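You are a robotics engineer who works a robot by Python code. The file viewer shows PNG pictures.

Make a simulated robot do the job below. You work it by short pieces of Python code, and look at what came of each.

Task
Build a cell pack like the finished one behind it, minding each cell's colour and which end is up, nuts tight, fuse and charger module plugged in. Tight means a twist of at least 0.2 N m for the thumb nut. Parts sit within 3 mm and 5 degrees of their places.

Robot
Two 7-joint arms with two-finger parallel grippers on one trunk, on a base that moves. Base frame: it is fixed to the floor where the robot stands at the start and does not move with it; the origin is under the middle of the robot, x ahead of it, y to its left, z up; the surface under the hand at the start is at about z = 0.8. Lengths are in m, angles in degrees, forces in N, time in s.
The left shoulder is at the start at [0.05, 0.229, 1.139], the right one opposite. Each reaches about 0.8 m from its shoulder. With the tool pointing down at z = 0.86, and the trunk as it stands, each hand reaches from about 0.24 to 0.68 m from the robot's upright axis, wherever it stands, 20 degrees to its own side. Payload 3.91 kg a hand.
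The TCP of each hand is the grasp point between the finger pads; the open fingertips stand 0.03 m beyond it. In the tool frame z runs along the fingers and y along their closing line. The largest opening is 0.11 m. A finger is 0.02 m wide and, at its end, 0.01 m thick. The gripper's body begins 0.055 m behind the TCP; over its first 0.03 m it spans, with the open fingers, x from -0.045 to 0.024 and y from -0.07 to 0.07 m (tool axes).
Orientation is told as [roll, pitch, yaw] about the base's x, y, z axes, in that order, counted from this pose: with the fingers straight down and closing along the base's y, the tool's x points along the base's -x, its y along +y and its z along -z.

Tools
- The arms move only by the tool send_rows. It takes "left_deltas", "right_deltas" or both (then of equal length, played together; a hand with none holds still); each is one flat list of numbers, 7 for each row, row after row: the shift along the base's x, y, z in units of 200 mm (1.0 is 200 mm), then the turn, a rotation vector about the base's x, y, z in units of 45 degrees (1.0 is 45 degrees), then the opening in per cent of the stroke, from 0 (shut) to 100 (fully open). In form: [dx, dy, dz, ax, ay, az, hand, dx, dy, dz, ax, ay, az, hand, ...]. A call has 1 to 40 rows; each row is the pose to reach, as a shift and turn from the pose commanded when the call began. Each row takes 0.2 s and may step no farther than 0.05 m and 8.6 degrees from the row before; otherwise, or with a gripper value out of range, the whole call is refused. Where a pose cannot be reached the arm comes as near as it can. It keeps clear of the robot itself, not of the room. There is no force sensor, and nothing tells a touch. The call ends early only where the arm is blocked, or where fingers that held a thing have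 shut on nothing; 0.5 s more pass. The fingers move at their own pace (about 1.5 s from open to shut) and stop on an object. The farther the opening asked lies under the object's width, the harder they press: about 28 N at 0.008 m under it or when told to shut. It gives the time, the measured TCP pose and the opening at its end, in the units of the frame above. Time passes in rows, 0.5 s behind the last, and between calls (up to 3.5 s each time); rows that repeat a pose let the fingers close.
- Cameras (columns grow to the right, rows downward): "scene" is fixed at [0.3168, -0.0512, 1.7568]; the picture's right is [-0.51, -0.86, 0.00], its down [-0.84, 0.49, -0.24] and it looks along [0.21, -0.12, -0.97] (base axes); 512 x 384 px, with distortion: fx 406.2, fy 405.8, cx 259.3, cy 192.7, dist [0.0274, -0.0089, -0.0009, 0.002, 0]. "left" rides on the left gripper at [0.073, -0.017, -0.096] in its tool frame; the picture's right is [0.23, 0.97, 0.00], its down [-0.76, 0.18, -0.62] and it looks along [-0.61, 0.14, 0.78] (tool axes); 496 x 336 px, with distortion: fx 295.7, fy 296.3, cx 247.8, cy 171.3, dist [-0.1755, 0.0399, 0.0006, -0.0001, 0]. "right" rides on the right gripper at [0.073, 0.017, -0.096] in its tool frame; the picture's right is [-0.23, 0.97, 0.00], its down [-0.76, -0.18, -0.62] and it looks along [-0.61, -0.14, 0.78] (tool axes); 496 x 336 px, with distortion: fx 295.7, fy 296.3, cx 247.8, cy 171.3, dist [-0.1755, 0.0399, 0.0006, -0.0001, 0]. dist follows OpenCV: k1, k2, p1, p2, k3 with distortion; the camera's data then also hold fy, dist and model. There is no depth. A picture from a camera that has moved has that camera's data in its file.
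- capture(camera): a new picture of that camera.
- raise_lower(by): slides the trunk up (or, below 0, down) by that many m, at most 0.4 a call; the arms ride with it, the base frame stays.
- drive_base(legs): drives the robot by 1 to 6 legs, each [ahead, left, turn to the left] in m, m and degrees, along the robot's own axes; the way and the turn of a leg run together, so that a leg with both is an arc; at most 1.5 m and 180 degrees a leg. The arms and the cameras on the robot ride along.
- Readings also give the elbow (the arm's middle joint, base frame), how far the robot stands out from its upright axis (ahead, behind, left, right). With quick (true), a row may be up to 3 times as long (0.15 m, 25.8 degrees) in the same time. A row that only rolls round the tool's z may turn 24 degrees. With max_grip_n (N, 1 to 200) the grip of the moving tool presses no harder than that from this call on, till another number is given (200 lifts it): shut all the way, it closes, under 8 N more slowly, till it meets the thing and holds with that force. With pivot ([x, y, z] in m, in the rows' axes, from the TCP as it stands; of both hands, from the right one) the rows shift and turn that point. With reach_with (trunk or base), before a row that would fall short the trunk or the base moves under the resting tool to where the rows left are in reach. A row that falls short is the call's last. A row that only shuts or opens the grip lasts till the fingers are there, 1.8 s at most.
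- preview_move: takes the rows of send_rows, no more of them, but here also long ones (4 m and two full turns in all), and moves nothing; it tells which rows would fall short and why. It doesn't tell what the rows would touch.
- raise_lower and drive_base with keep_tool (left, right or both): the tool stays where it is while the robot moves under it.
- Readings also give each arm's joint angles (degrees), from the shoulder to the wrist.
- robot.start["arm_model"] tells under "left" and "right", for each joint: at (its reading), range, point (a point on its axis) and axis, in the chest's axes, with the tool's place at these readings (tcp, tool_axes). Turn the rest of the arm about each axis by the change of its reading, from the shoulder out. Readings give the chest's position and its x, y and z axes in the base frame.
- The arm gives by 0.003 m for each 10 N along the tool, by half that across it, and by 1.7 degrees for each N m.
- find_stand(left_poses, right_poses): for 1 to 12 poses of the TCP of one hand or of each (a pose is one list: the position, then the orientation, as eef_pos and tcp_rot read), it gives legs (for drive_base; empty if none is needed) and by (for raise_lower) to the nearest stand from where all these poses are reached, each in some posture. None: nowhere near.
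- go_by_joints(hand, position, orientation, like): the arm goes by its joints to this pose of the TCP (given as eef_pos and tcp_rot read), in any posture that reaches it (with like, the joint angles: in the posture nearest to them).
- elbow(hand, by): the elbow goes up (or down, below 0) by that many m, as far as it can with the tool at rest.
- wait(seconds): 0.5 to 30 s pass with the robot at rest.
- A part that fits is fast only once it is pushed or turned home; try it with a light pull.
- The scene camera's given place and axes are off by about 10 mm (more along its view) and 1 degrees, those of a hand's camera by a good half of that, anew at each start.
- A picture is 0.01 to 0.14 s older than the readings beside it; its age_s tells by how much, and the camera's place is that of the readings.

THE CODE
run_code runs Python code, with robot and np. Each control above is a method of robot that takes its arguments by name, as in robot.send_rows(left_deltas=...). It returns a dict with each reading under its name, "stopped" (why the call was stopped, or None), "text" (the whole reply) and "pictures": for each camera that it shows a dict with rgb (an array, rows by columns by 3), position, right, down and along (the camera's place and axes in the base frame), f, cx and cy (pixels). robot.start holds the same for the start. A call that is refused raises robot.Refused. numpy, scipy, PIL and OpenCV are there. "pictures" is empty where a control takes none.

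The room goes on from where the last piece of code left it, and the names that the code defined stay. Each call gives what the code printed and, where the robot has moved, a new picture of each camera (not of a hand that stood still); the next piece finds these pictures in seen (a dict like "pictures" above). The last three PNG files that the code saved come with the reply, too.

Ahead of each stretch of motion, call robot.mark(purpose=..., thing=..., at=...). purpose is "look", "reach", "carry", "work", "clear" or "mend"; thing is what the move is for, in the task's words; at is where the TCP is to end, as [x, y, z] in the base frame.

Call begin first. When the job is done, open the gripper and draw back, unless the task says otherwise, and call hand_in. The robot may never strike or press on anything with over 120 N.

Request:
begin()

```text
The code runs in /workdir/runs/start0.
t: 0.0
left_eef_pos: [0.4669, 0.1139, 1.0779]
left_tcp_rot: [0.0, -0.1, 0.1]
left_opening: 0.11
left_joint angles: [105.8, 30.6, -88.3, 92.5, -75.9, 99.0, -116.7]
left_elbow: [0.3156, 0.3691, 1.2175]
right_eef_pos: [0.3751, -0.3005, 1.0528]
right_tcp_rot: [0.1, 0.0, 0.0]
right_opening: 0.1102
right_joint angles: [-21.0, 128.0, 24.6, 118.1, -58.5, 73.3, -141.4]
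right_elbow: [0.1381, -0.4689, 1.3195]
trunk travel left (down, up): [-0.359, 0.144]
robot x, y, heading: [-0.0005, 0.0009, -0.0]
stands out: [0.513, 0.295, 0.43, 0.543]
chest position: [0.0007, -0.0007, 1.1396]
chest axes: [[1.0, 0.0, 0.0], [0.0, 1.0, 0.0], [0.0, 0.0, 1.0]]
at 0 s; pictures: scene, right, left
```

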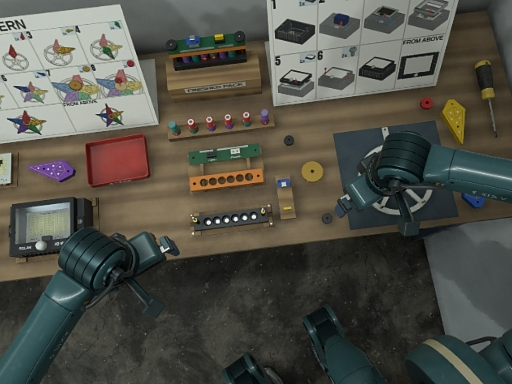

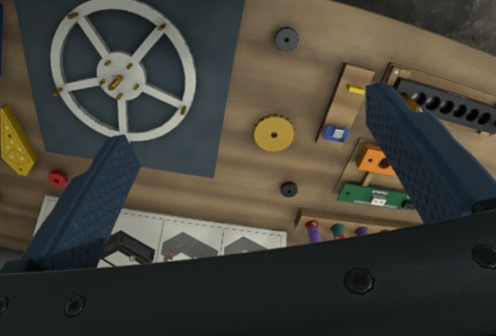

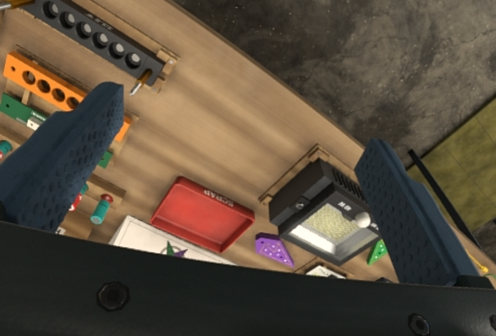

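```python
from PIL import Image
import cv2
st=robot.start
print(st.keys())
for k,p in st['pictures'].items():
    print(k,{a:b for a,b in p.items() if a!='rgb'})
def crop(p,box,s,name):
    im=Image.fromarray(p['rgb']).crop(box)
    im=im.resize((int(im.width*s),int(im.height*s)),Image.BICUBIC); im.save(name)
P=st['pictures']
crop(P['scene'],(150,15,340,250),5,'a.png')
crop(P['right'],(248,0,496,260),4,'b.png')
crop(P['left'],(0,0,248,260),4,'c.png')
print(st['arm_model'])
```

```text
dict_keys(['stopped', 'text', 't', 'left_eef_pos', 'left_tcp_rot', 'left_opening', 'left_joint angles', 'left_elbow', 'right_eef_pos', 'right_tcp_rot', 'right_opening', 'right_joint angles', 'right_elbow', 'trunk travel left (down, up)', 'robot x, y, heading', 'stands out', 'chest position', 'chest axes', 'pictures', 'arm_model'])
scene {'position': array([ 0.3168, -0.0512,  1.7568]), 'right': array([-0.5056, -0.8627,  0.    ]), 'down': array([-0.8373,  0.4907, -0.2412]), 'along': array([ 0.2081, -0.122 , -0.9705]), 'f': 406.2, 'cx': 259.3, 'cy': 192.7, 'fy': 405.8, 'dist': array([ 0.0274, -0.0089, -0.0009,  0.002 ,  0.    ]), 'model': 'radial', 'age_s': 0.082}
right {'position': array([ 0.3035, -0.2839,  1.1475]), 'right': array([0.2268, 0.9739, 0.002 ]), 'down': array([ 0.7618, -0.1787,  0.6226]), 'along': array([ 0.6068, -0.1398, -0.7825]), 'f': 295.7, 'cx': 247.8, 'cy': 171.3, 'fy': 296.3, 'dist': array([-1.755e-01,  3.990e-02,  6.000e-04, -1.000e-04,  0.000e+00]), 'model': 'radial', 'age_s': 0.038}
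left {'position': array([0.3933, 0.0959, 1.1727]), 'right': array([-2.278e-01,  9.737e-01, -4.000e-04]), 'down': array([0.762 , 0.1786, 0.6224]), 'along': array([ 0.6062,  0.1416, -0.7827]), 'f': 295.7, 'cx': 247.8, 'cy': 171.3, 'fy': 296.3, 'dist': array([-1.755e-01,  3.990e-02,  6.000e-04, -1.000e-04,  0.000e+00]), 'model': 'radial', 'age_s': 0.017}
{'left': {'at': [105.79, 30.59, -88.27, 92.47, -75.86, 99.03, -116.72], 'range': [[-66.0, 170.0], [-23.0, 147.0], [-147.0, 147.0], [2.0, 144.0], [-164.0, 164.0], [-115.0, 115.0], [-172.0, 172.0]], 'point': [[0.05, 0.1646, 0.0], [0.05, 0.229, 0.0], [0.127, 0.2763, 0.0218], [0.3164, 0.3695, 0.076], [0.3761, 0.2943, 0.0959], [0.4669, 0.1145, 0.128], [0.4669, 0.1145, 0.073]], 'axis': [[0.0, -1.0, 0.0], [-0.2721, 0.0, 0.9623], [-0.8284, -0.5088, -0.2343], [0.2868, -0.026, -0.9576], [-0.445, 0.8816, -0.1572], [0.8927, 0.4506, -0.0001], [-0.0001, 0.0002, 1.0]], 'slides': [False, False, False, False, False, False, False], 'tcp': [0.4669, 0.1144, -0.062], 'tool_axes': [[-1.0, -0.0011, -0.0001], [-0.0011, 1.0, -0.0002], [0.0001, -0.0002, -1.0]]}, 'right': {'at': [-20.96, 128.04, 24.64, 118.11, -58.53, 73.26, -141.45], 'range': [[-66.0, 170.0], [-23.0, 147.0], [-147.0, 147.0], [2.0, 144.0], [-164.0, 164.0], [-115.0, 115.0], [-172.0, 172.0]], 'point': [[0.05, -0.1646, 0.0], [0.05, -0.229, 0.0], [0.0705, -0.3022, 0.0535], [0.1377, -0.468, 0.178], [0.2225, -0.4221, 0.1604], [0.3752, -0.3002, 0.1018], [0.3752, -0.3001, 0.0468]], 'axis': [[0.0, -1.0, 0.0], [-0.9338, 0.0, 0.3577], [0.2204, -0.7876, 0.5755], [-0.1333, 0.5601, 0.8176], [0.7485, 0.5977, -0.2874], [-0.6237, 0.7817, 0.0012], [-0.0003, 0.0014, -1.0]], 'slides': [False, False, False, False, False, False, False], 'tcp': [0.3751, -0.2999, -0.0882], 'tool_axes': [[-1.0, -0.0006, 0.0003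], [-0.0006, 1.0, 0.0014], [-0.0003, 0.0014, -1.0]]}}
at 0 s; pictures: a.png, b.png, c.png
```

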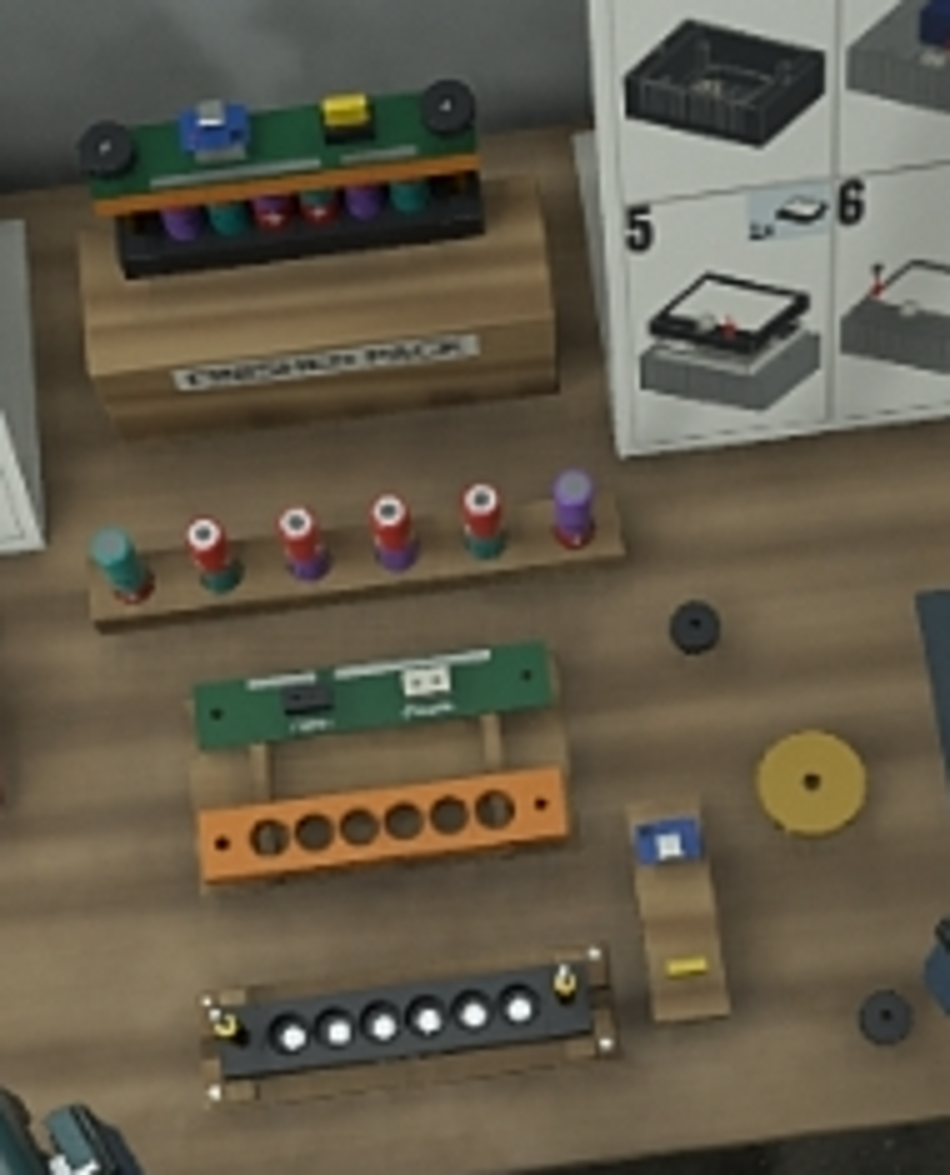

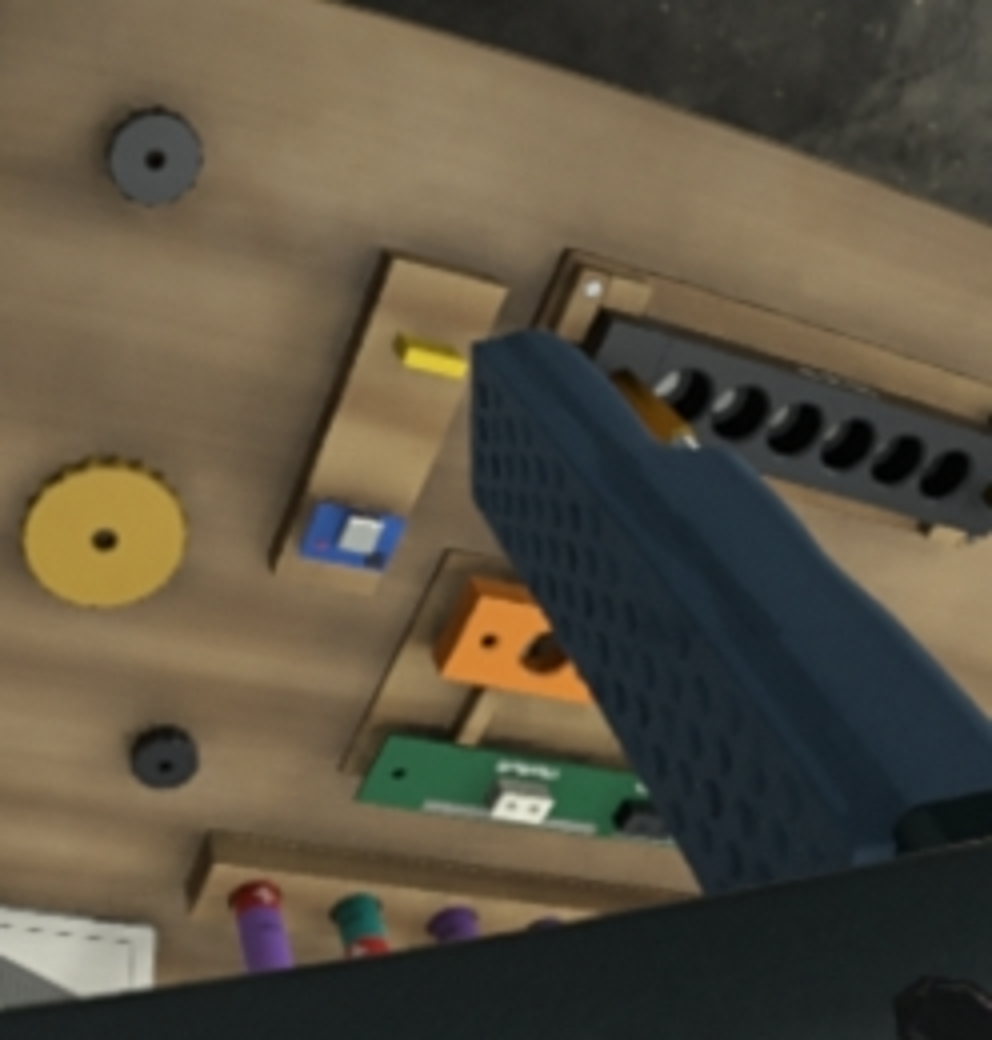

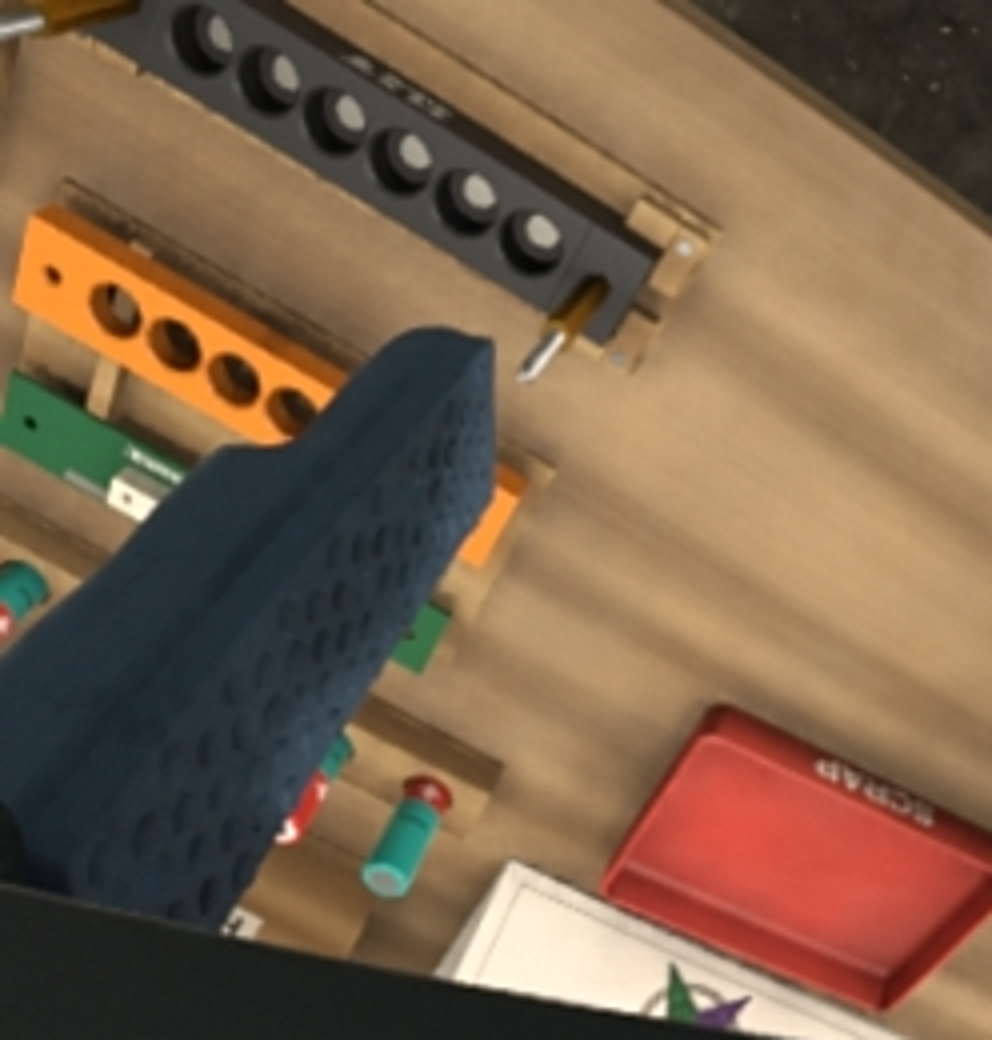

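```python
from scipy.spatial.transform import Rotation as Rot
from scipy.optimize import least_squares
np.set_printoptions(precision=4,suppress=True)
def Kof(p): return np.array([[p['f'],0,p['cx']],[0,p['fy'],p['cy']],[0,0,1.]])
def Rof(p): return np.array([p['right'],p['down'],p['along']]).T
def ray(p,uv):
    n=cv2.undistortPointsIter(np.array(uv,float).reshape(-1,1,2),Kof(p),np.array(p['dist']),None,None,(3,50,1e-10)).reshape(-1,2)
    d=np.c_[n,np.ones(len(n))]@Rof(p).T
    return d/np.linalg.norm(d,axis=1,keepdims=True)
def bp(p,uv,z):
    d=ray(p,uv); o=np.array(p['position'])
    t=(z-o[2])/d[:,2]
    r=o+d*t[:,None]
    return r[0] if len(r)==1 else r
def proj(p,X):
    X=np.array(X,float).reshape(-1,3)
    c=(X-np.array(p['position']))@Rof(p)
    uv,_=cv2.projectPoints(c,np.zeros(3),np.zeros(3),Kof(p),np.array(p['dist']))
    uv=uv.reshape(-1,2)
    return uv[0] if len(uv)==1 else uv
def tri(obs):
    A=np.zeros((3,3));b=np.zeros(3)
    for p,uv in obs:
        d=ray(p,uv)[0];M=np.eye(3)-np.outer(d,d);A+=M;b+=M@np.array(p['position'])
    X=np.linalg.solve(A,b)
    return X,[np.round(proj(p,X)-np.array(uv),1) for p,uv in obs]
S=P['scene'];R0=P['right'];L0=P['left']
sa=lambda x,y:(150+x/5-.5,15+y/5-.5)
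sb=lambda x,y:(248+x/4-.5,y/4-.5)
sc=lambda x,y:(x/4-.5,y/4-.5)
print('nut1',tri([(S,sa(885,1015)),(R0,sb(155,159))]))
print('nut2',tri([(S,sa(695,624)),(R0,sb(165,766))]))
print('gear',tri([(S,sa(812,781)),(R0,sb(105,540))]))
print('fuse',tri([(S,sa(686,966)),(R0,sb(435,362))]))
print('spacer R hole',tri([(S,sa(541,804)),(R0,sb(489,641)),(L0,sc(53,274))]))
print('pcb R hole',tri([(S,sa(526,676)),(R0,sb(398,773)),(L0,sc(30,423))]))
print('stud L tip',tri([(S,sa(214,1014)),(L0,sc(525,378))]))
print('stud R tip',tri([(S,sa(566,969)),(R0,sb(692,442))]))
print('cell1 top',tri([(S,sa(111,547)),(L0,sc(385,880))]))
for n,(x,y),z in [('h1',(290,1035),.82),('h6',(517,1007),.82),('c1',(111,547),.87),('c6',(573,487),.87),('finL',(105,147),.95),('finR',(449,105),.95),('edge',(520,1172),.8),('edge2',(950,1125),.8)]:
    print(n,bp(S,sa(x,y),z))
crop(S,(160,25,270,110),10,'a.png')
crop(S,(0,0,512,384),2.5,'b.png')
```

```text
nut1 (array([ 0.3824, -0.2645,  0.8564]), [array([-0. ,  0.8]), array([-0.7,  1.9])])
nut2 (array([ 0.5915, -0.2923,  0.8392]), [array([-0.4,  0.6]), array([-1. ,  0.8])])
gear (array([ 0.4953, -0.2976,  0.8403]), [array([-0.6,  1. ]), array([-1.7,  1.7])])
fuse (array([ 0.4474, -0.1993,  0.8588]), [array([-0. ,  0.3]), array([-0.4,  0.7])])
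spacer R hole (array([ 0.5569, -0.1786,  0.8377]), [array([-3.3, -0.3]), array([-2.1, -2.5]), array([-4.6, -1.3])])
pcb R hole (array([ 0.6191, -0.2073,  0.8292]), [array([-2.9, -0.8]), array([-1.1, -2.2]), array([-3.8, -1.6])])
stud L tip (array([ 0.537 , -0.0023,  0.8819]), [array([-3.1, -1.5]), array([-3.3, -6.4])])
stud R tip (array([ 0.4645, -0.146 ,  0.8971]), [array([-0.1,  1.6]), array([-1.8,  3.1])])
cell1 top (array([ 0.753 , -0.062 ,  0.8844]), [array([-3.9, -0.6]), array([-4.3, -4. ])])
h1 [ 0.519  -0.0295  0.82  ]
h6 [ 0.4769 -0.1277  0.82  ]
c1 [ 0.7544 -0.0695  0.87  ]
c6 [ 0.6711 -0.272   0.87  ]
finL [ 0.8871 -0.1545  0.95  ]
finR [ 0.8279 -0.2982  0.95  ]
edge [ 0.4115 -0.0909  0.8   ]
edge2 [ 0.3284 -0.2768  0.8   ]
at 0 s; pictures: a.png, b.png
```

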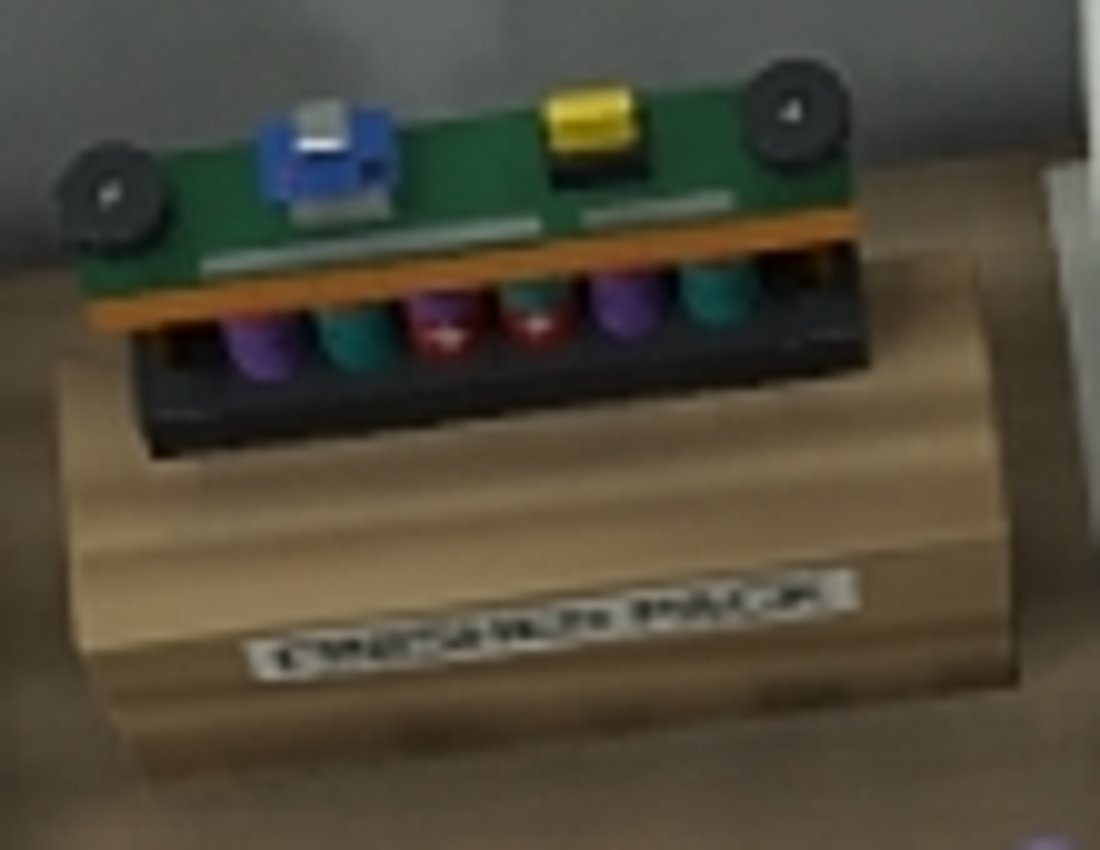

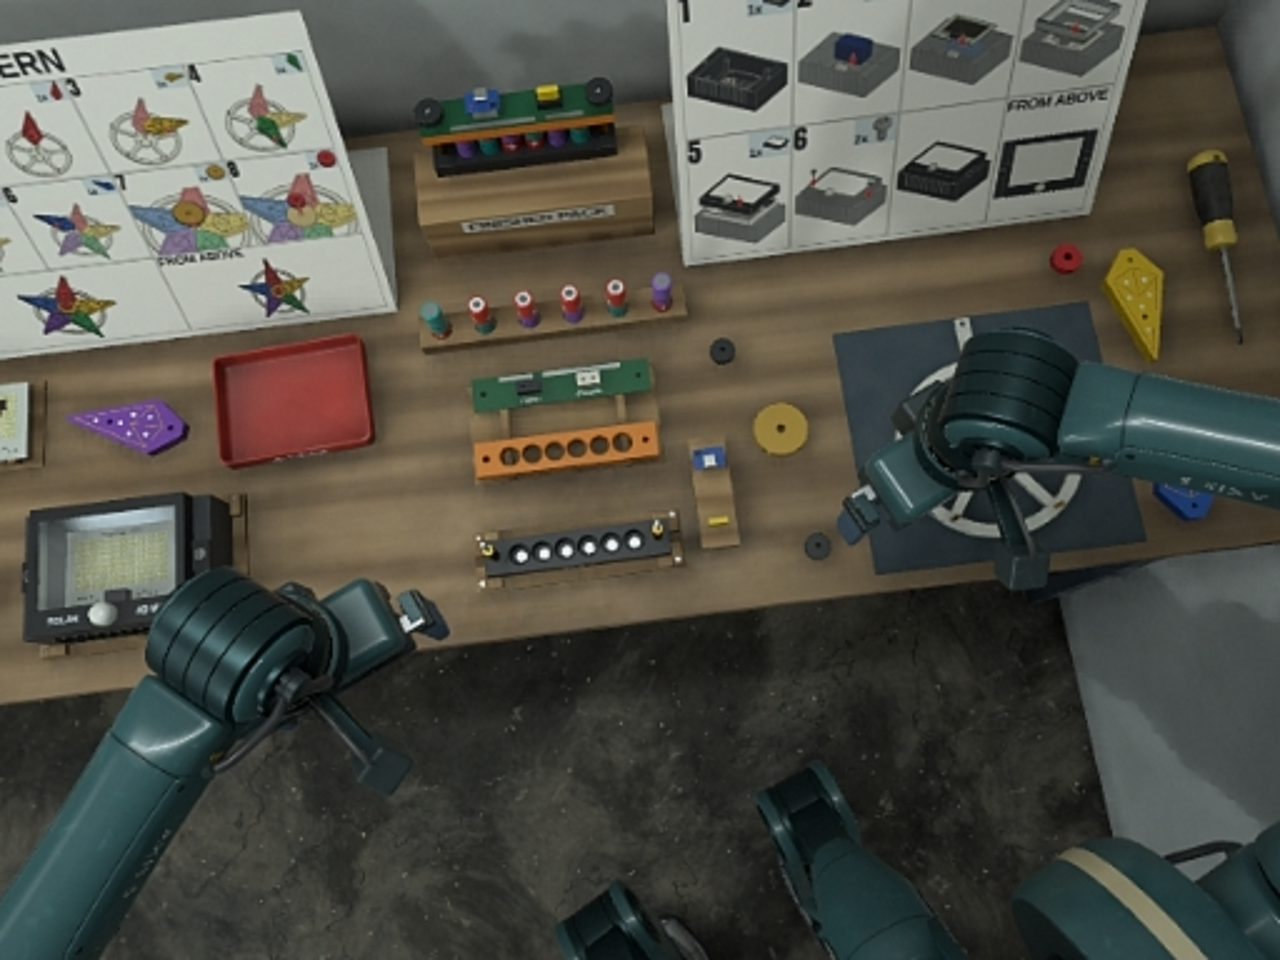

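```python
for z in (0.0,0.1,0.2,0.3):
    print(z,bp(S,(815/2.5,762/2.5),z),bp(S,(762/2.5,795/2.5),z),bp(S,(615/2.5,885/2.5),z))
print('edge',bp(S,(0,704/2.5),.83),bp(S,(1100/2.5,565/2.5),.83))
e=bp(S,(0,704/2.5),.83)-bp(S,(1100/2.5,565/2.5),.83); print(np.degrees(np.arctan2(e[1],e[0]))-90)
poses=[[0.753,-0.065,0.90,0,0,66],[0.67,-0.27,0.90,0,0,66],[0.67,-0.27,1.0,0,0,66],[0.52,-0.03,0.9,0,0,66],[0.477,-0.128,0.9,0,0,66],[0.382,-0.264,0.865,0,0,-24],[0.59,-0.29,0.865,0,0,66],[0.447,-0.2,0.88,0,0,66]]
r=robot.find_stand(left_poses=poses); print(r['text'])
im=Image.fromarray(L0['rgb']).crop((0,0,200,120)).rotate(180).resize((1200,720),Image.LANCZOS); im.save('a.png')
a=S['rgb'][45:80,165:255].astype(float); a=np.clip((a/90)**0.8*255,0,255).astype(np.uint8)
Image.fromarray(a).resize((1260,490),Image.BICUBIC).save('b.png')
a=S['rgb'][200:240,185:275].astype(float); a=np.clip((a/120)**0.8*255,0,255).astype(np.uint8)
Image.fromarray(a).resize((1260,560),Image.BICUBIC).save('c.png')
```

```text
0.0 [ 0.1384 -0.2678  0.    ] [ 0.1383 -0.1639  0.    ] [0.1403 0.1151 0.    ]
0.1 [ 0.1486 -0.2555  0.1   ] [ 0.1484 -0.1575  0.1   ] [0.1504 0.1056 0.1   ]
0.2 [ 0.1587 -0.2432  0.2   ] [ 0.1586 -0.1511  0.2   ] [0.1604 0.0962 0.2   ]
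0.3 [ 0.1689 -0.2308  0.3   ] [ 0.1687 -0.1447  0.3   ] [0.1705 0.0867 0.3   ]
edge [0.6307 0.4309 0.83  ] [ 0.2386 -0.4843  0.83  ]
-23.18706828503045
legs: [[0.15, -0.225, 0.0], [0.0, 0.0, -15.0]]
by: 0.0
at 0 s; pictures: scene, a.png, b.png, c.png
```

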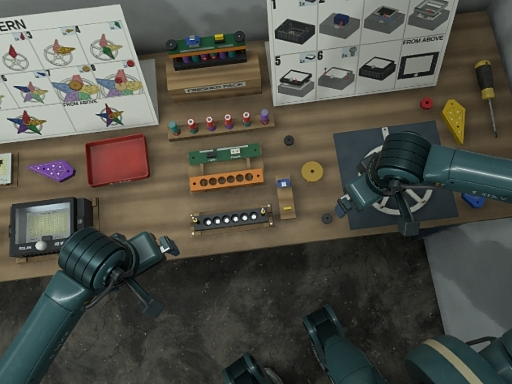

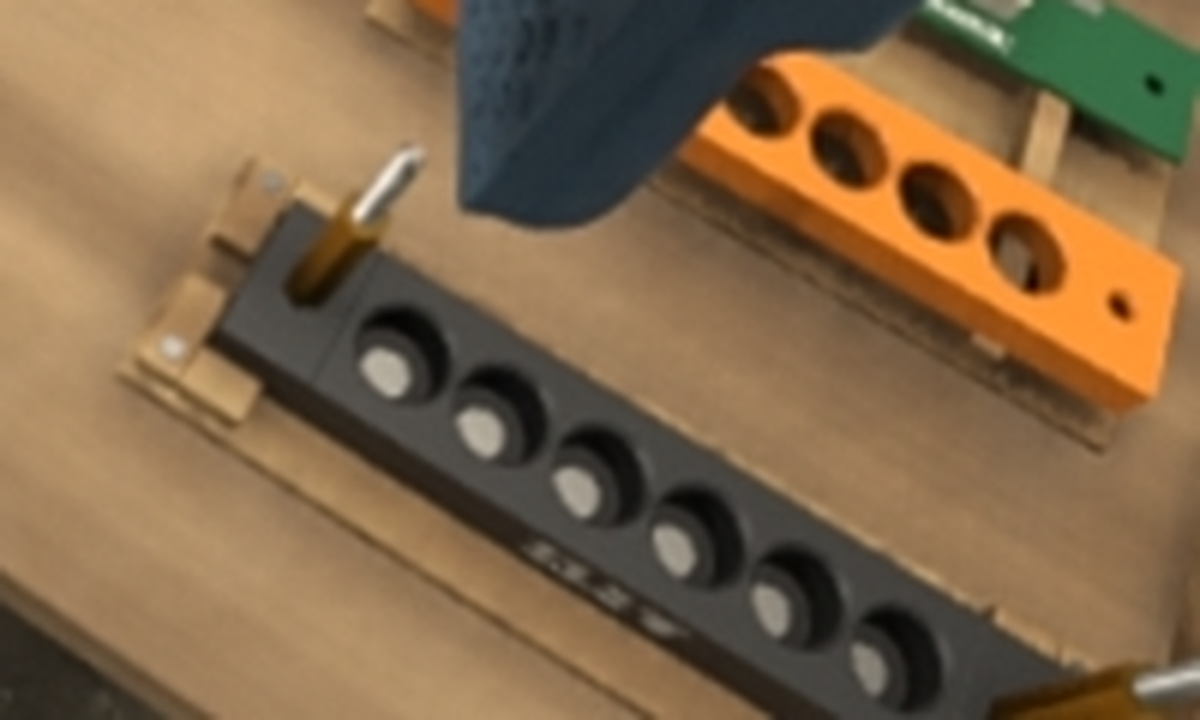

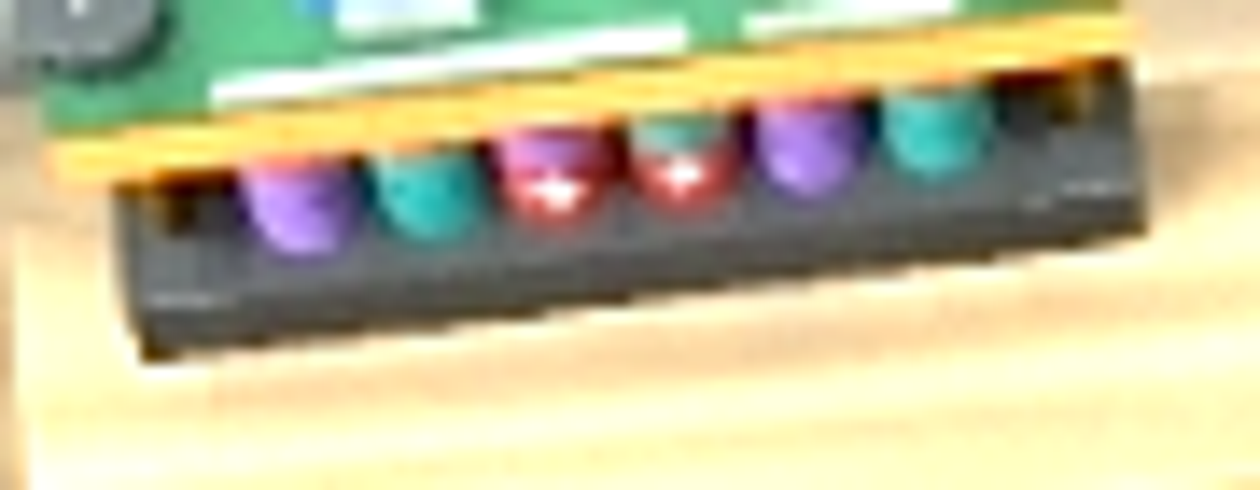

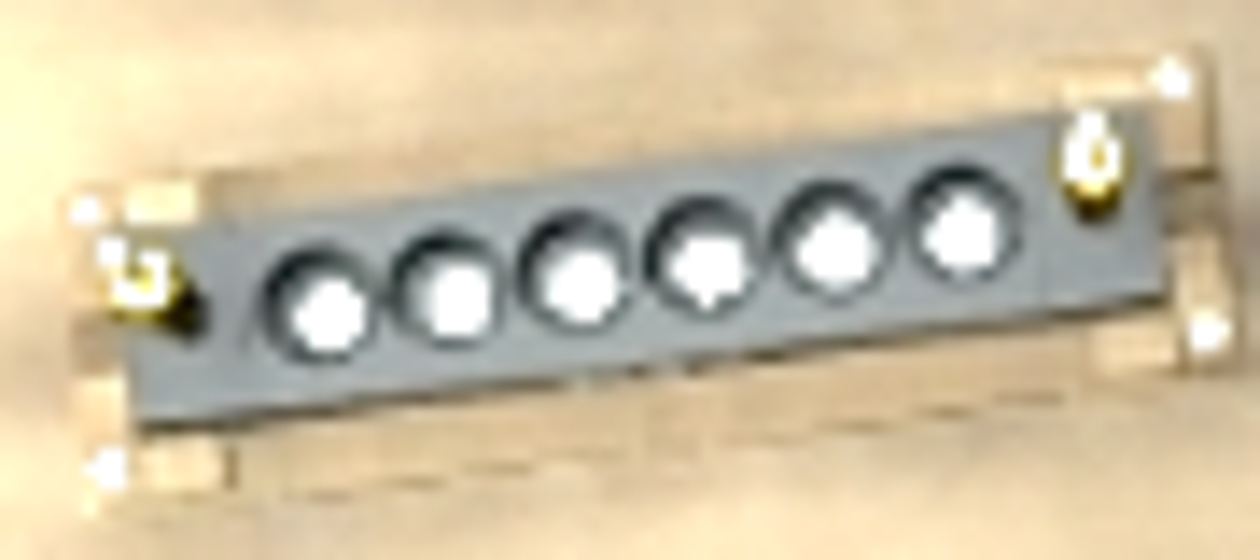

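```python
TH=-23.2
def Rz(a): return Rot.from_euler('z',a,degrees=True).as_matrix()
RB=Rz(TH)
toB=lambda X:np.array(X)@RB
toW=lambda X:np.array(X)@RB.T
print('wall foot',toB(bp(S,[(425,238),(445,335)],0.0)))
print('bench right end',toB(bp(S,[(488,12),(511,85)],0.83)),'back',toB(bp(S,[(160,53),(262,41)],0.83)))
print('boards foot',toB(bp(S,[(274,106),(435,85),(158,124)],0.83)))
for z in (.93,.96,.99): print(toB(bp(S,[sa(105,147),sa(449,105)],z)))
print(toB(bp(S,[sa(214,1014),sa(566,969)],.91)))
AM=st['arm_model']['left']
def fk(q):
    R=np.eye(3);t=np.zeros(3);pts=[]
    for i in range(7):
        a=np.array(AM['axis'][i]);a=a/np.linalg.norm(a);p=np.array(AM['point'][i])
        pts.append(R@p+t)
        Ri=Rot.from_rotvec(a*np.radians(q[i]-AM['at'][i])).as_matrix()
        t=R@(p-Ri@p)+t;R=R@Ri
    return R@np.array(AM['tcp'])+t,R@np.array(AM['tool_axes']).T,pts
T0=np.diag([-1.,1,-1])
def ik(p,R,q0):
    lo,hi=np.array(AM['range']).T
    def f(q):
        a,b,_=fk(q);return np.r_[(a-p)*100,Rot.from_matrix(b@R.T).as_rotvec()*20,(q-q0)[:6]*2e-4]
    s=least_squares(f,np.clip(q0,lo+1,hi-1),bounds=(lo,hi));return s.x,np.linalg.norm(s.fun[:6])
q0=np.array(AM['at']);q0[6]=-30
for n,p in [('c1',(.72,.24,.91)),('c6',(.72,.02,.91)),('c6up',(.72,.02,1.02)),('h1',(.487,.18,.91)),('h6',(.487,.07,.91)),('sL',(.487,.205,.95)),('n1',(.456,-.09,.86)),('n2',(.66,-.035,.86))]:
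    q,e=ik(np.array(p)-[.18,-.01,1.14],Rz(90)@T0,q0);print(n,q.round(0),round(e,3),fk(q)[2][3]+[.18,-.01,1.14])
```

```text
wall foot [[ 0.4553 -0.6597  0.    ]
 [ 0.0581 -0.6501  0.    ]]
bench right end [[ 0.9463 -0.6006  0.83  ]
 [ 0.7351 -0.6042  0.83  ]] back [[ 0.9374  0.2554  0.83  ]
 [ 0.9394 -0.0081  0.83  ]]
boards foot [[ 0.7552 -0.0148  0.83  ]
 [ 0.7599 -0.4199  0.83  ]
 [ 0.7431  0.2737  0.83  ]]
[[0.8903 0.2107 0.93  ]
 [0.8924 0.0514 0.93  ]]
[[0.8693 0.2059 0.96  ]
 [0.8714 0.0524 0.96  ]]
[[0.8483 0.2011 0.99  ]
 [0.8503 0.0533 0.99  ]]
[[0.4846 0.1988 0.91  ]
 [0.4853 0.0485 0.91  ]]
c1 [ 90.  42. -98.  80. -88.  83. -51.] 0.0 [0.475  0.41   1.1386]
c6 [ 90.  11. -97.  67. -88.  83. -34.] 0.0 [0.5383 0.2569 1.135 ]
c6up [100.  10. -93.  66. -81.  93. -34.] 0.0 [0.5343 0.2557 1.1905]
h1 [  91.   57. -100.  137.  -97.   83.  -10.] 0.0 [0.4141 0.4691 1.1384]
h6 [ 90.  32. -98. 129. -96.  83.   7.] 0.0 [0.5025 0.368  1.1363]
sL [ 96.  64. -96. 138. -89.  87. -16.] 0.0 [0.3854 0.4877 1.1532]
n1 [  84.   -1. -103.  107.  -99.   80.   20.] 0.0 [0.5377 0.1939 1.1058]
n2 [  85.    6. -100.   75.  -92.   79.  -20.] 0.0 [0.5388 0.2336 1.1096]
at 0 s; pictures: none, as the robot has not moved
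```

```python
LOG=[]
d=Rz(TH/2)@np.array([0.18,0.0,0])/0.9932
robot.mark(purpose="reach",thing="cells in the rack",at=toW([0.647,0.114,1.078]).tolist())
r=robot.drive_base(legs=[[float(d[0]),float(d[1]),TH]])
print(r['text'])
LOG.append(r)
```

```text
t: 1.9
left_eef_pos: [0.6395, -0.15, 1.0767]
left_tcp_rot: [0.1, 0.0, -23.1]
left_opening: 0.11
left_joint angles: [105.8, 30.6, -88.3, 92.5, -75.9, 99.0, -116.7]
left_elbow: [0.6039, 0.1443, 1.2143]
right_eef_pos: [0.3932, -0.4946, 1.0522]
right_tcp_rot: [0.1, 0.1, -23.2]
right_opening: 0.1102
right_joint angles: [-21.0, 128.0, 24.6, 118.1, -58.5, 73.3, -141.4]
right_elbow: [0.1079, -0.5547, 1.3158]
trunk travel left (down, up): [-0.359, 0.144]
robot x, y, heading: [0.1636, -0.0702, -23.3]
stands out: [0.513, 0.295, 0.43, 0.543]
chest position: [0.1673, -0.0707, 1.1391]
chest axes: [[0.9192, -0.3938, -0.0003], [0.3938, 0.9192, 0.0002], [0.0002, -0.0003, 1.0]]
at 2 s; pictures: scene, right, left
```

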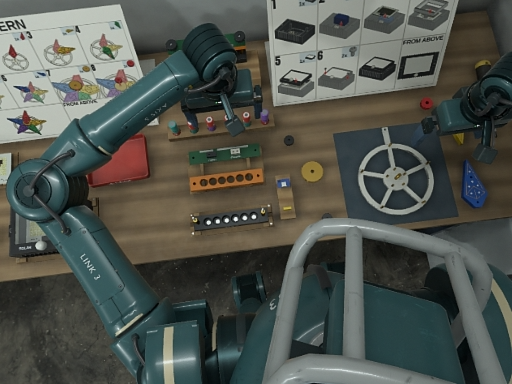

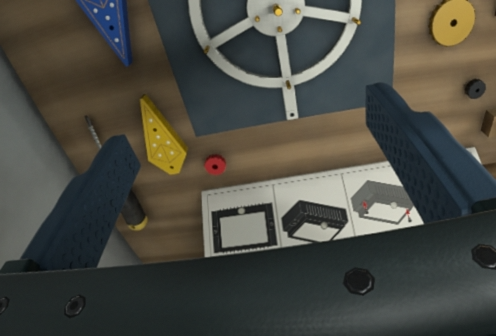

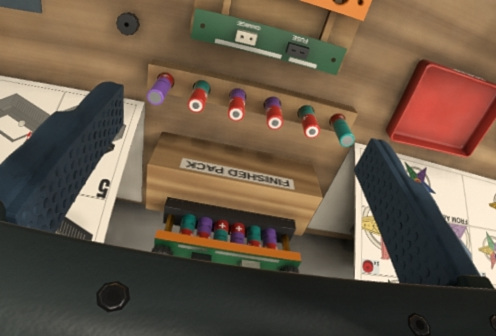

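```python
L1=seen['left'];S1=seen['scene'];R1=seen['right']
print({a:b for a,b in L1.items() if a!='rgb'})
Image.fromarray(L1['rgb']).crop((135,150,335,285)).rotate(180).resize((1200,810),Image.LANCZOS).save('a.png')
Image.fromarray(L1['rgb']).crop((135,0,385,160)).rotate(180).resize((1250,800),Image.LANCZOS).save('b.png')
print(r.keys(), r['pictures'].keys())
c=robot.capture(camera='left');print(c['text']);print({a:b for a,b in c['pictures']['left'].items() if a!='rgb'})
print(repr(r['left_eef_pos']),repr(r['left_joint angles']))
```

```text
{'position': array([ 0.5652, -0.1379,  1.1737]), 'right': array([ 0.1739,  0.9847, -0.0001]), 'down': array([ 0.7708, -0.1362,  0.6224]), 'along': array([ 0.6129, -0.1083, -0.7827]), 'f': 295.7, 'cx': 247.8, 'cy': 171.3, 'fy': 296.3, 'dist': array([-0.1755,  0.0399,  0.0006, -0.0001,  0.    ]), 'model': 'radial', 'age_s': 0.025}
dict_keys(['stopped', 'text', 't', 'left_eef_pos', 'left_tcp_rot', 'left_opening', 'left_joint angles', 'left_elbow', 'right_eef_pos', 'right_tcp_rot', 'right_opening', 'right_joint angles', 'right_elbow', 'trunk travel left (down, up)', 'robot x, y, heading', 'stands out', 'chest position', 'chest axes', 'pictures']) dict_keys([])
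taken
{'position': array([ 0.5652, -0.1379,  1.1737]), 'right': array([ 0.1739,  0.9847, -0.0001]), 'down': array([ 0.7708, -0.1362,  0.6224]), 'along': array([ 0.6129, -0.1083, -0.7827]), 'f': 295.7, 'cx': 247.8, 'cy': 171.3, 'fy': 296.3, 'dist': array([-0.1755,  0.0399,  0.0006, -0.0001,  0.    ]), 'model': 'radial', 'age_s': 0.025}
[0.6395, -0.15, 1.0767] [105.8, 30.6, -88.3, 92.5, -75.9, 99.0, -116.7]
at 2 s; pictures: a.png, b.png
```

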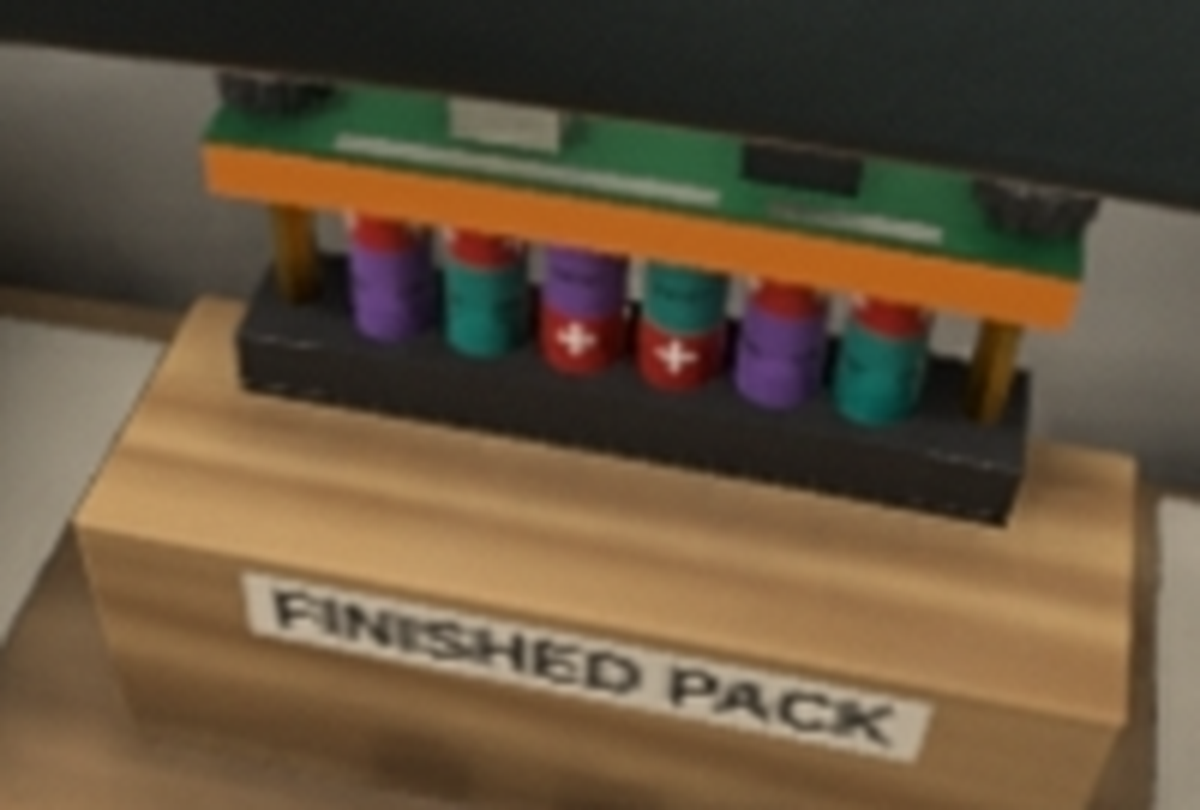

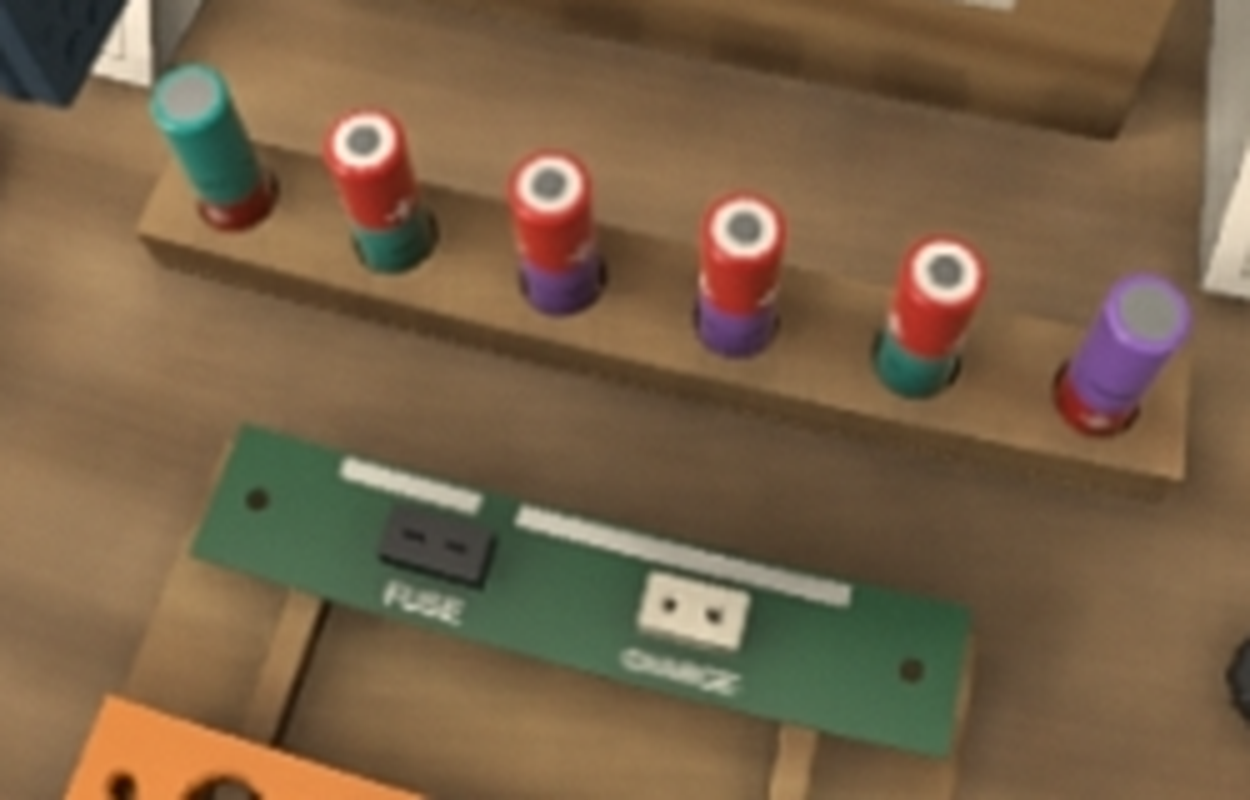

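```python
la=lambda x,y:(335-x/6-.5,285-y/6-.5)
lb=lambda x,y:(385-x/5-.5,160-y/5-.5)
s10=lambda x,y:(160+x/10-.5,25+y/10-.5)
def tb(obs):
    X,e=tri(obs);return toB(X),e
print('plinth FL',tb([(S,s10(75,652)),(L1,la(78,522))]))
print('plinth FR',tb([(S,s10(1005,533)),(L1,la(1125,722))]))
print('plinth BR',tb([(S,s10(975,252)),(L1,la(1135,458))]))
print('plinth FR foot',tb([(S,s10(1018,682)),(L1,lb(1115,137))]))
print('spacer FL',tb([(S,s10(83,305)),(L1,la(203,143))]))
print('spacer FR',tb([(S,s10(858,210)),(L1,la(1080,283))]))
print('holder FL bot',tb([(S,s10(152,458)),(L1,la(243,390))]))
print('holder FR bot',tb([(S,s10(868,366)),(L1,la(1005,525))]))
for i,(a,b) in enumerate([((111,547),(187,100)),((204,534),(364,140)),((296,522),(550,183)),((389,511),(744,228)),((481,499),(945,270)),((573,487),(1147,313))]):
    print('cell',i+1,tb([(S,sa(*a)),(L1,lb(*b))]))
for z in (.81,.83): print('back edge',toB(bp(L1,[la(0,285),la(180,312)],z)))

class Cm: pass
C=Cm(); C.p=np.array([0.6470,0.1141,1.0773]); C.R=Rz(0.05); C.o=0.11   # commanded pose in the bench frame
def ori(yaw,tilt=0.0):  # tilt: fingers lean ahead (+u)
    return Rot.from_euler('y',-tilt,degrees=True).as_matrix()@Rz(yaw)
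def plan(wps,smooth=2.0):
    """wps: dicts p, R, o, v (m per row), w (deg per row)"""
    p,R,o=C.p.copy(),C.R.copy(),C.o
    N=20;seq=[np.r_[p,Rot.from_matrix(R).as_quat(),o]]
    for w in wps:
        p1=np.array(w.get('p',p),float);R1=w.get('R',R);o1=w.get('o',o)
        rv=Rot.from_matrix(R1@R.T).as_rotvec()
        n=max(np.linalg.norm(p1-p)/w.get('v',0.04),np.degrees(np.linalg.norm(rv))/w.get('w',8.3),w.get('n',0.3))
        m=int(np.ceil(n*N))
        for k in range(1,m+1):
            s=k/m;q=(Rot.from_rotvec(rv*s)*Rot.from_matrix(R)).as_quat()
            if q@seq[-1][3:7]<0:q=-q
            seq.append(np.r_[p+(p1-p)*s,q,o+(o1-o)*s])
        p,R,o=p1,R1,o1
    seq=np.array(seq);k=max(1,int(smooth*N))
    pad=np.r_[np.repeat(seq[:1],k-1,0),seq,np.repeat(seq[-1:],k-1,0)]
    sm=np.array([np.convolve(pad[:,j],np.ones(k)/k,'valid') for j in range(8)]).T
    nr=int(np.ceil((len(sm)-1)/N));out=[]
    for t in np.linspace(0,len(sm)-1,nr+1)[1:]:
        x=np.array([np.interp(t,np.arange(len(sm)),sm[:,j]) for j in range(8)])
        out.append((x[:3],Rot.from_quat(x[3:7]).as_matrix(),x[7]))
    return out
def flat(rows):
    f=[]
    for p,R,o in rows:
        f+=list(toW(p-C.p)/0.2)+list(np.degrees(toW(Rot.from_matrix(R@C.R.T).as_rotvec()))/45)+[min(100,max(0,o/0.11*100))]
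    return [float(x) for x in f]
def rdR(r): return RB.T@Rot.from_euler('xyz',r['left_tcp_rot'],degrees=True).as_matrix()
HIST=[]
def report(r):
    p=toB(r['left_eef_pos']);e=np.degrees(Rot.from_matrix(rdR(r)@C.R.T).as_rotvec())
    print('t',r['t'],'cmd',C.p,'err mm',((p-C.p)*1000).round(1),'deg',e.round(1),'open',r['left_opening'],'q',r['left_joint angles'],'stopped',r['stopped'])
def send(rows,**kw):
    for i in range(0,len(rows),40):
        part=rows[i:i+40]
        r=robot.send_rows(left_deltas=flat(part),**kw)
        C.p,C.R,C.o=np.array(part[-1][0]),part[-1][1],part[-1][2];C.r=r
        HIST.append((C.p.copy(),C.R.copy(),C.o,{k:v for k,v in r.items() if k!='pictures'}))
        report(r)
        if r['stopped']: print(r['text']); raise RuntimeError('stopped')
    return r
def move(*wps,smooth=2.0,**kw): return send(plan(wps,smooth),**kw)
def mark(purpose,thing,p): robot.mark(purpose=purpose,thing=thing,at=[float(x) for x in toW(p)])
V={}
def snap(name):
    c=robot.capture(camera='left')['pictures']['left']
    V[name]=dict(pic=c,p=C.p.copy(),R=C.R.copy(),o=C.o,r={k:v for k,v in C.r.items() if k!='pictures'});return c
C.r=LOG[0];report(C.r);snap('v0')
rows=plan([dict(p=[0.72,0.10,1.09],R=ori(90),o=0.04),dict(p=[0.885,0.13,1.065],R=ori(167,28))])
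print(len(rows),robot.preview_move(left_deltas=flat(rows))['text'])
```

```text
plinth FL (array([0.7698, 0.2247, 0.942 ]), [array([ 0.1, -0.2]), array([ 0.3, -0.3])])
plinth FR (array([0.8071, 0.0193, 0.8888]), [array([-2.3, -1.4]), array([-3.7, -3.6])])
plinth BR (array([0.8721, 0.0198, 0.9026]), [array([-2.9, -1. ]), array([-4.7, -2.8])])
plinth FR foot (array([0.8263, 0.0135, 0.7812]), [array([-2.1, -1.8]), array([-2.7, -3.9])])
spacer FL (array([0.8194, 0.2094, 0.9931]), [array([-0.5,  0.5]), array([-1.4,  0.6])])
spacer FR (array([0.837 , 0.0487, 0.9746]), [array([-2.9, -0.5]), array([-5.4, -2.3])])
holder FL bot (array([0.8145, 0.2063, 0.9397]), [array([-0.6,  0.7]), array([-1.5,  0.8])])
holder FR bot (array([0.8429, 0.0483, 0.905 ]), [array([-2.8, -0.6]), array([-4.7, -2.3])])
cell 1 (array([0.6916, 0.2206, 0.9409]), [array([ 0. , -1.6]), array([ 1.4, -3.2])])
cell 2 (array([0.6834, 0.178 , 0.9587]), [array([ 0.1, -1.1]), array([ 1.2, -2.6])])
cell 3 (array([0.6639, 0.1359, 0.9986]), [array([ 0.1, -0.4]), array([ 0.7, -1.1])])
cell 4 (array([0.6042, 0.0976, 1.1199]), [array([-1.2,  1.6]), array([-13.6,   8.8])])
cell 5 (array([0.7734, 0.0603, 0.7746]), [array([-1.8, -1.8]), array([-2.1, -4. ])])
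cell 6 (array([0.7561, 0.0109, 0.8094]), [array([-0.5, -1.4]), array([-0.2, -2.7])])
back edge [[0.9767 0.3652 0.81  ]
 [0.9759 0.3014 0.81  ]]
back edge [[0.9546 0.3504 0.83  ]
 [0.9538 0.2901 0.83  ]]
t 1.9 cmd [0.647  0.1141 1.0773] err mm [-0.1 -0.  -0.6] deg [0.1 0.  0. ] open 0.11 q [105.8, 30.6, -88.3, 92.5, -75.9, 99.0, -116.7] stopped None
23 every row is in reach
at 2 s; pictures: scene
```

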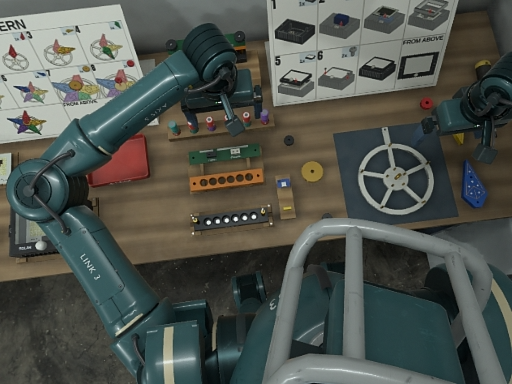

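```python
p=[0.715,0.11,1.06]
mark("reach","cells in the rack",p)
move(dict(p=p,R=ori(90),o=0.042))
c=snap('v1')
Image.fromarray(c['rgb']).resize((1488,1008),Image.LANCZOS).save('a.png')
```

```text
t 5.0 cmd [0.715 0.11  1.06 ] err mm [ 1.5  0.5 -0.2] deg [-0.   0.2  0.1] open 0.0434 q [106.4, 22.6, -95.8, 73.7, -75.5, 95.0, -39.0] stopped None
at 5 s; pictures: scene, left, a.png
```

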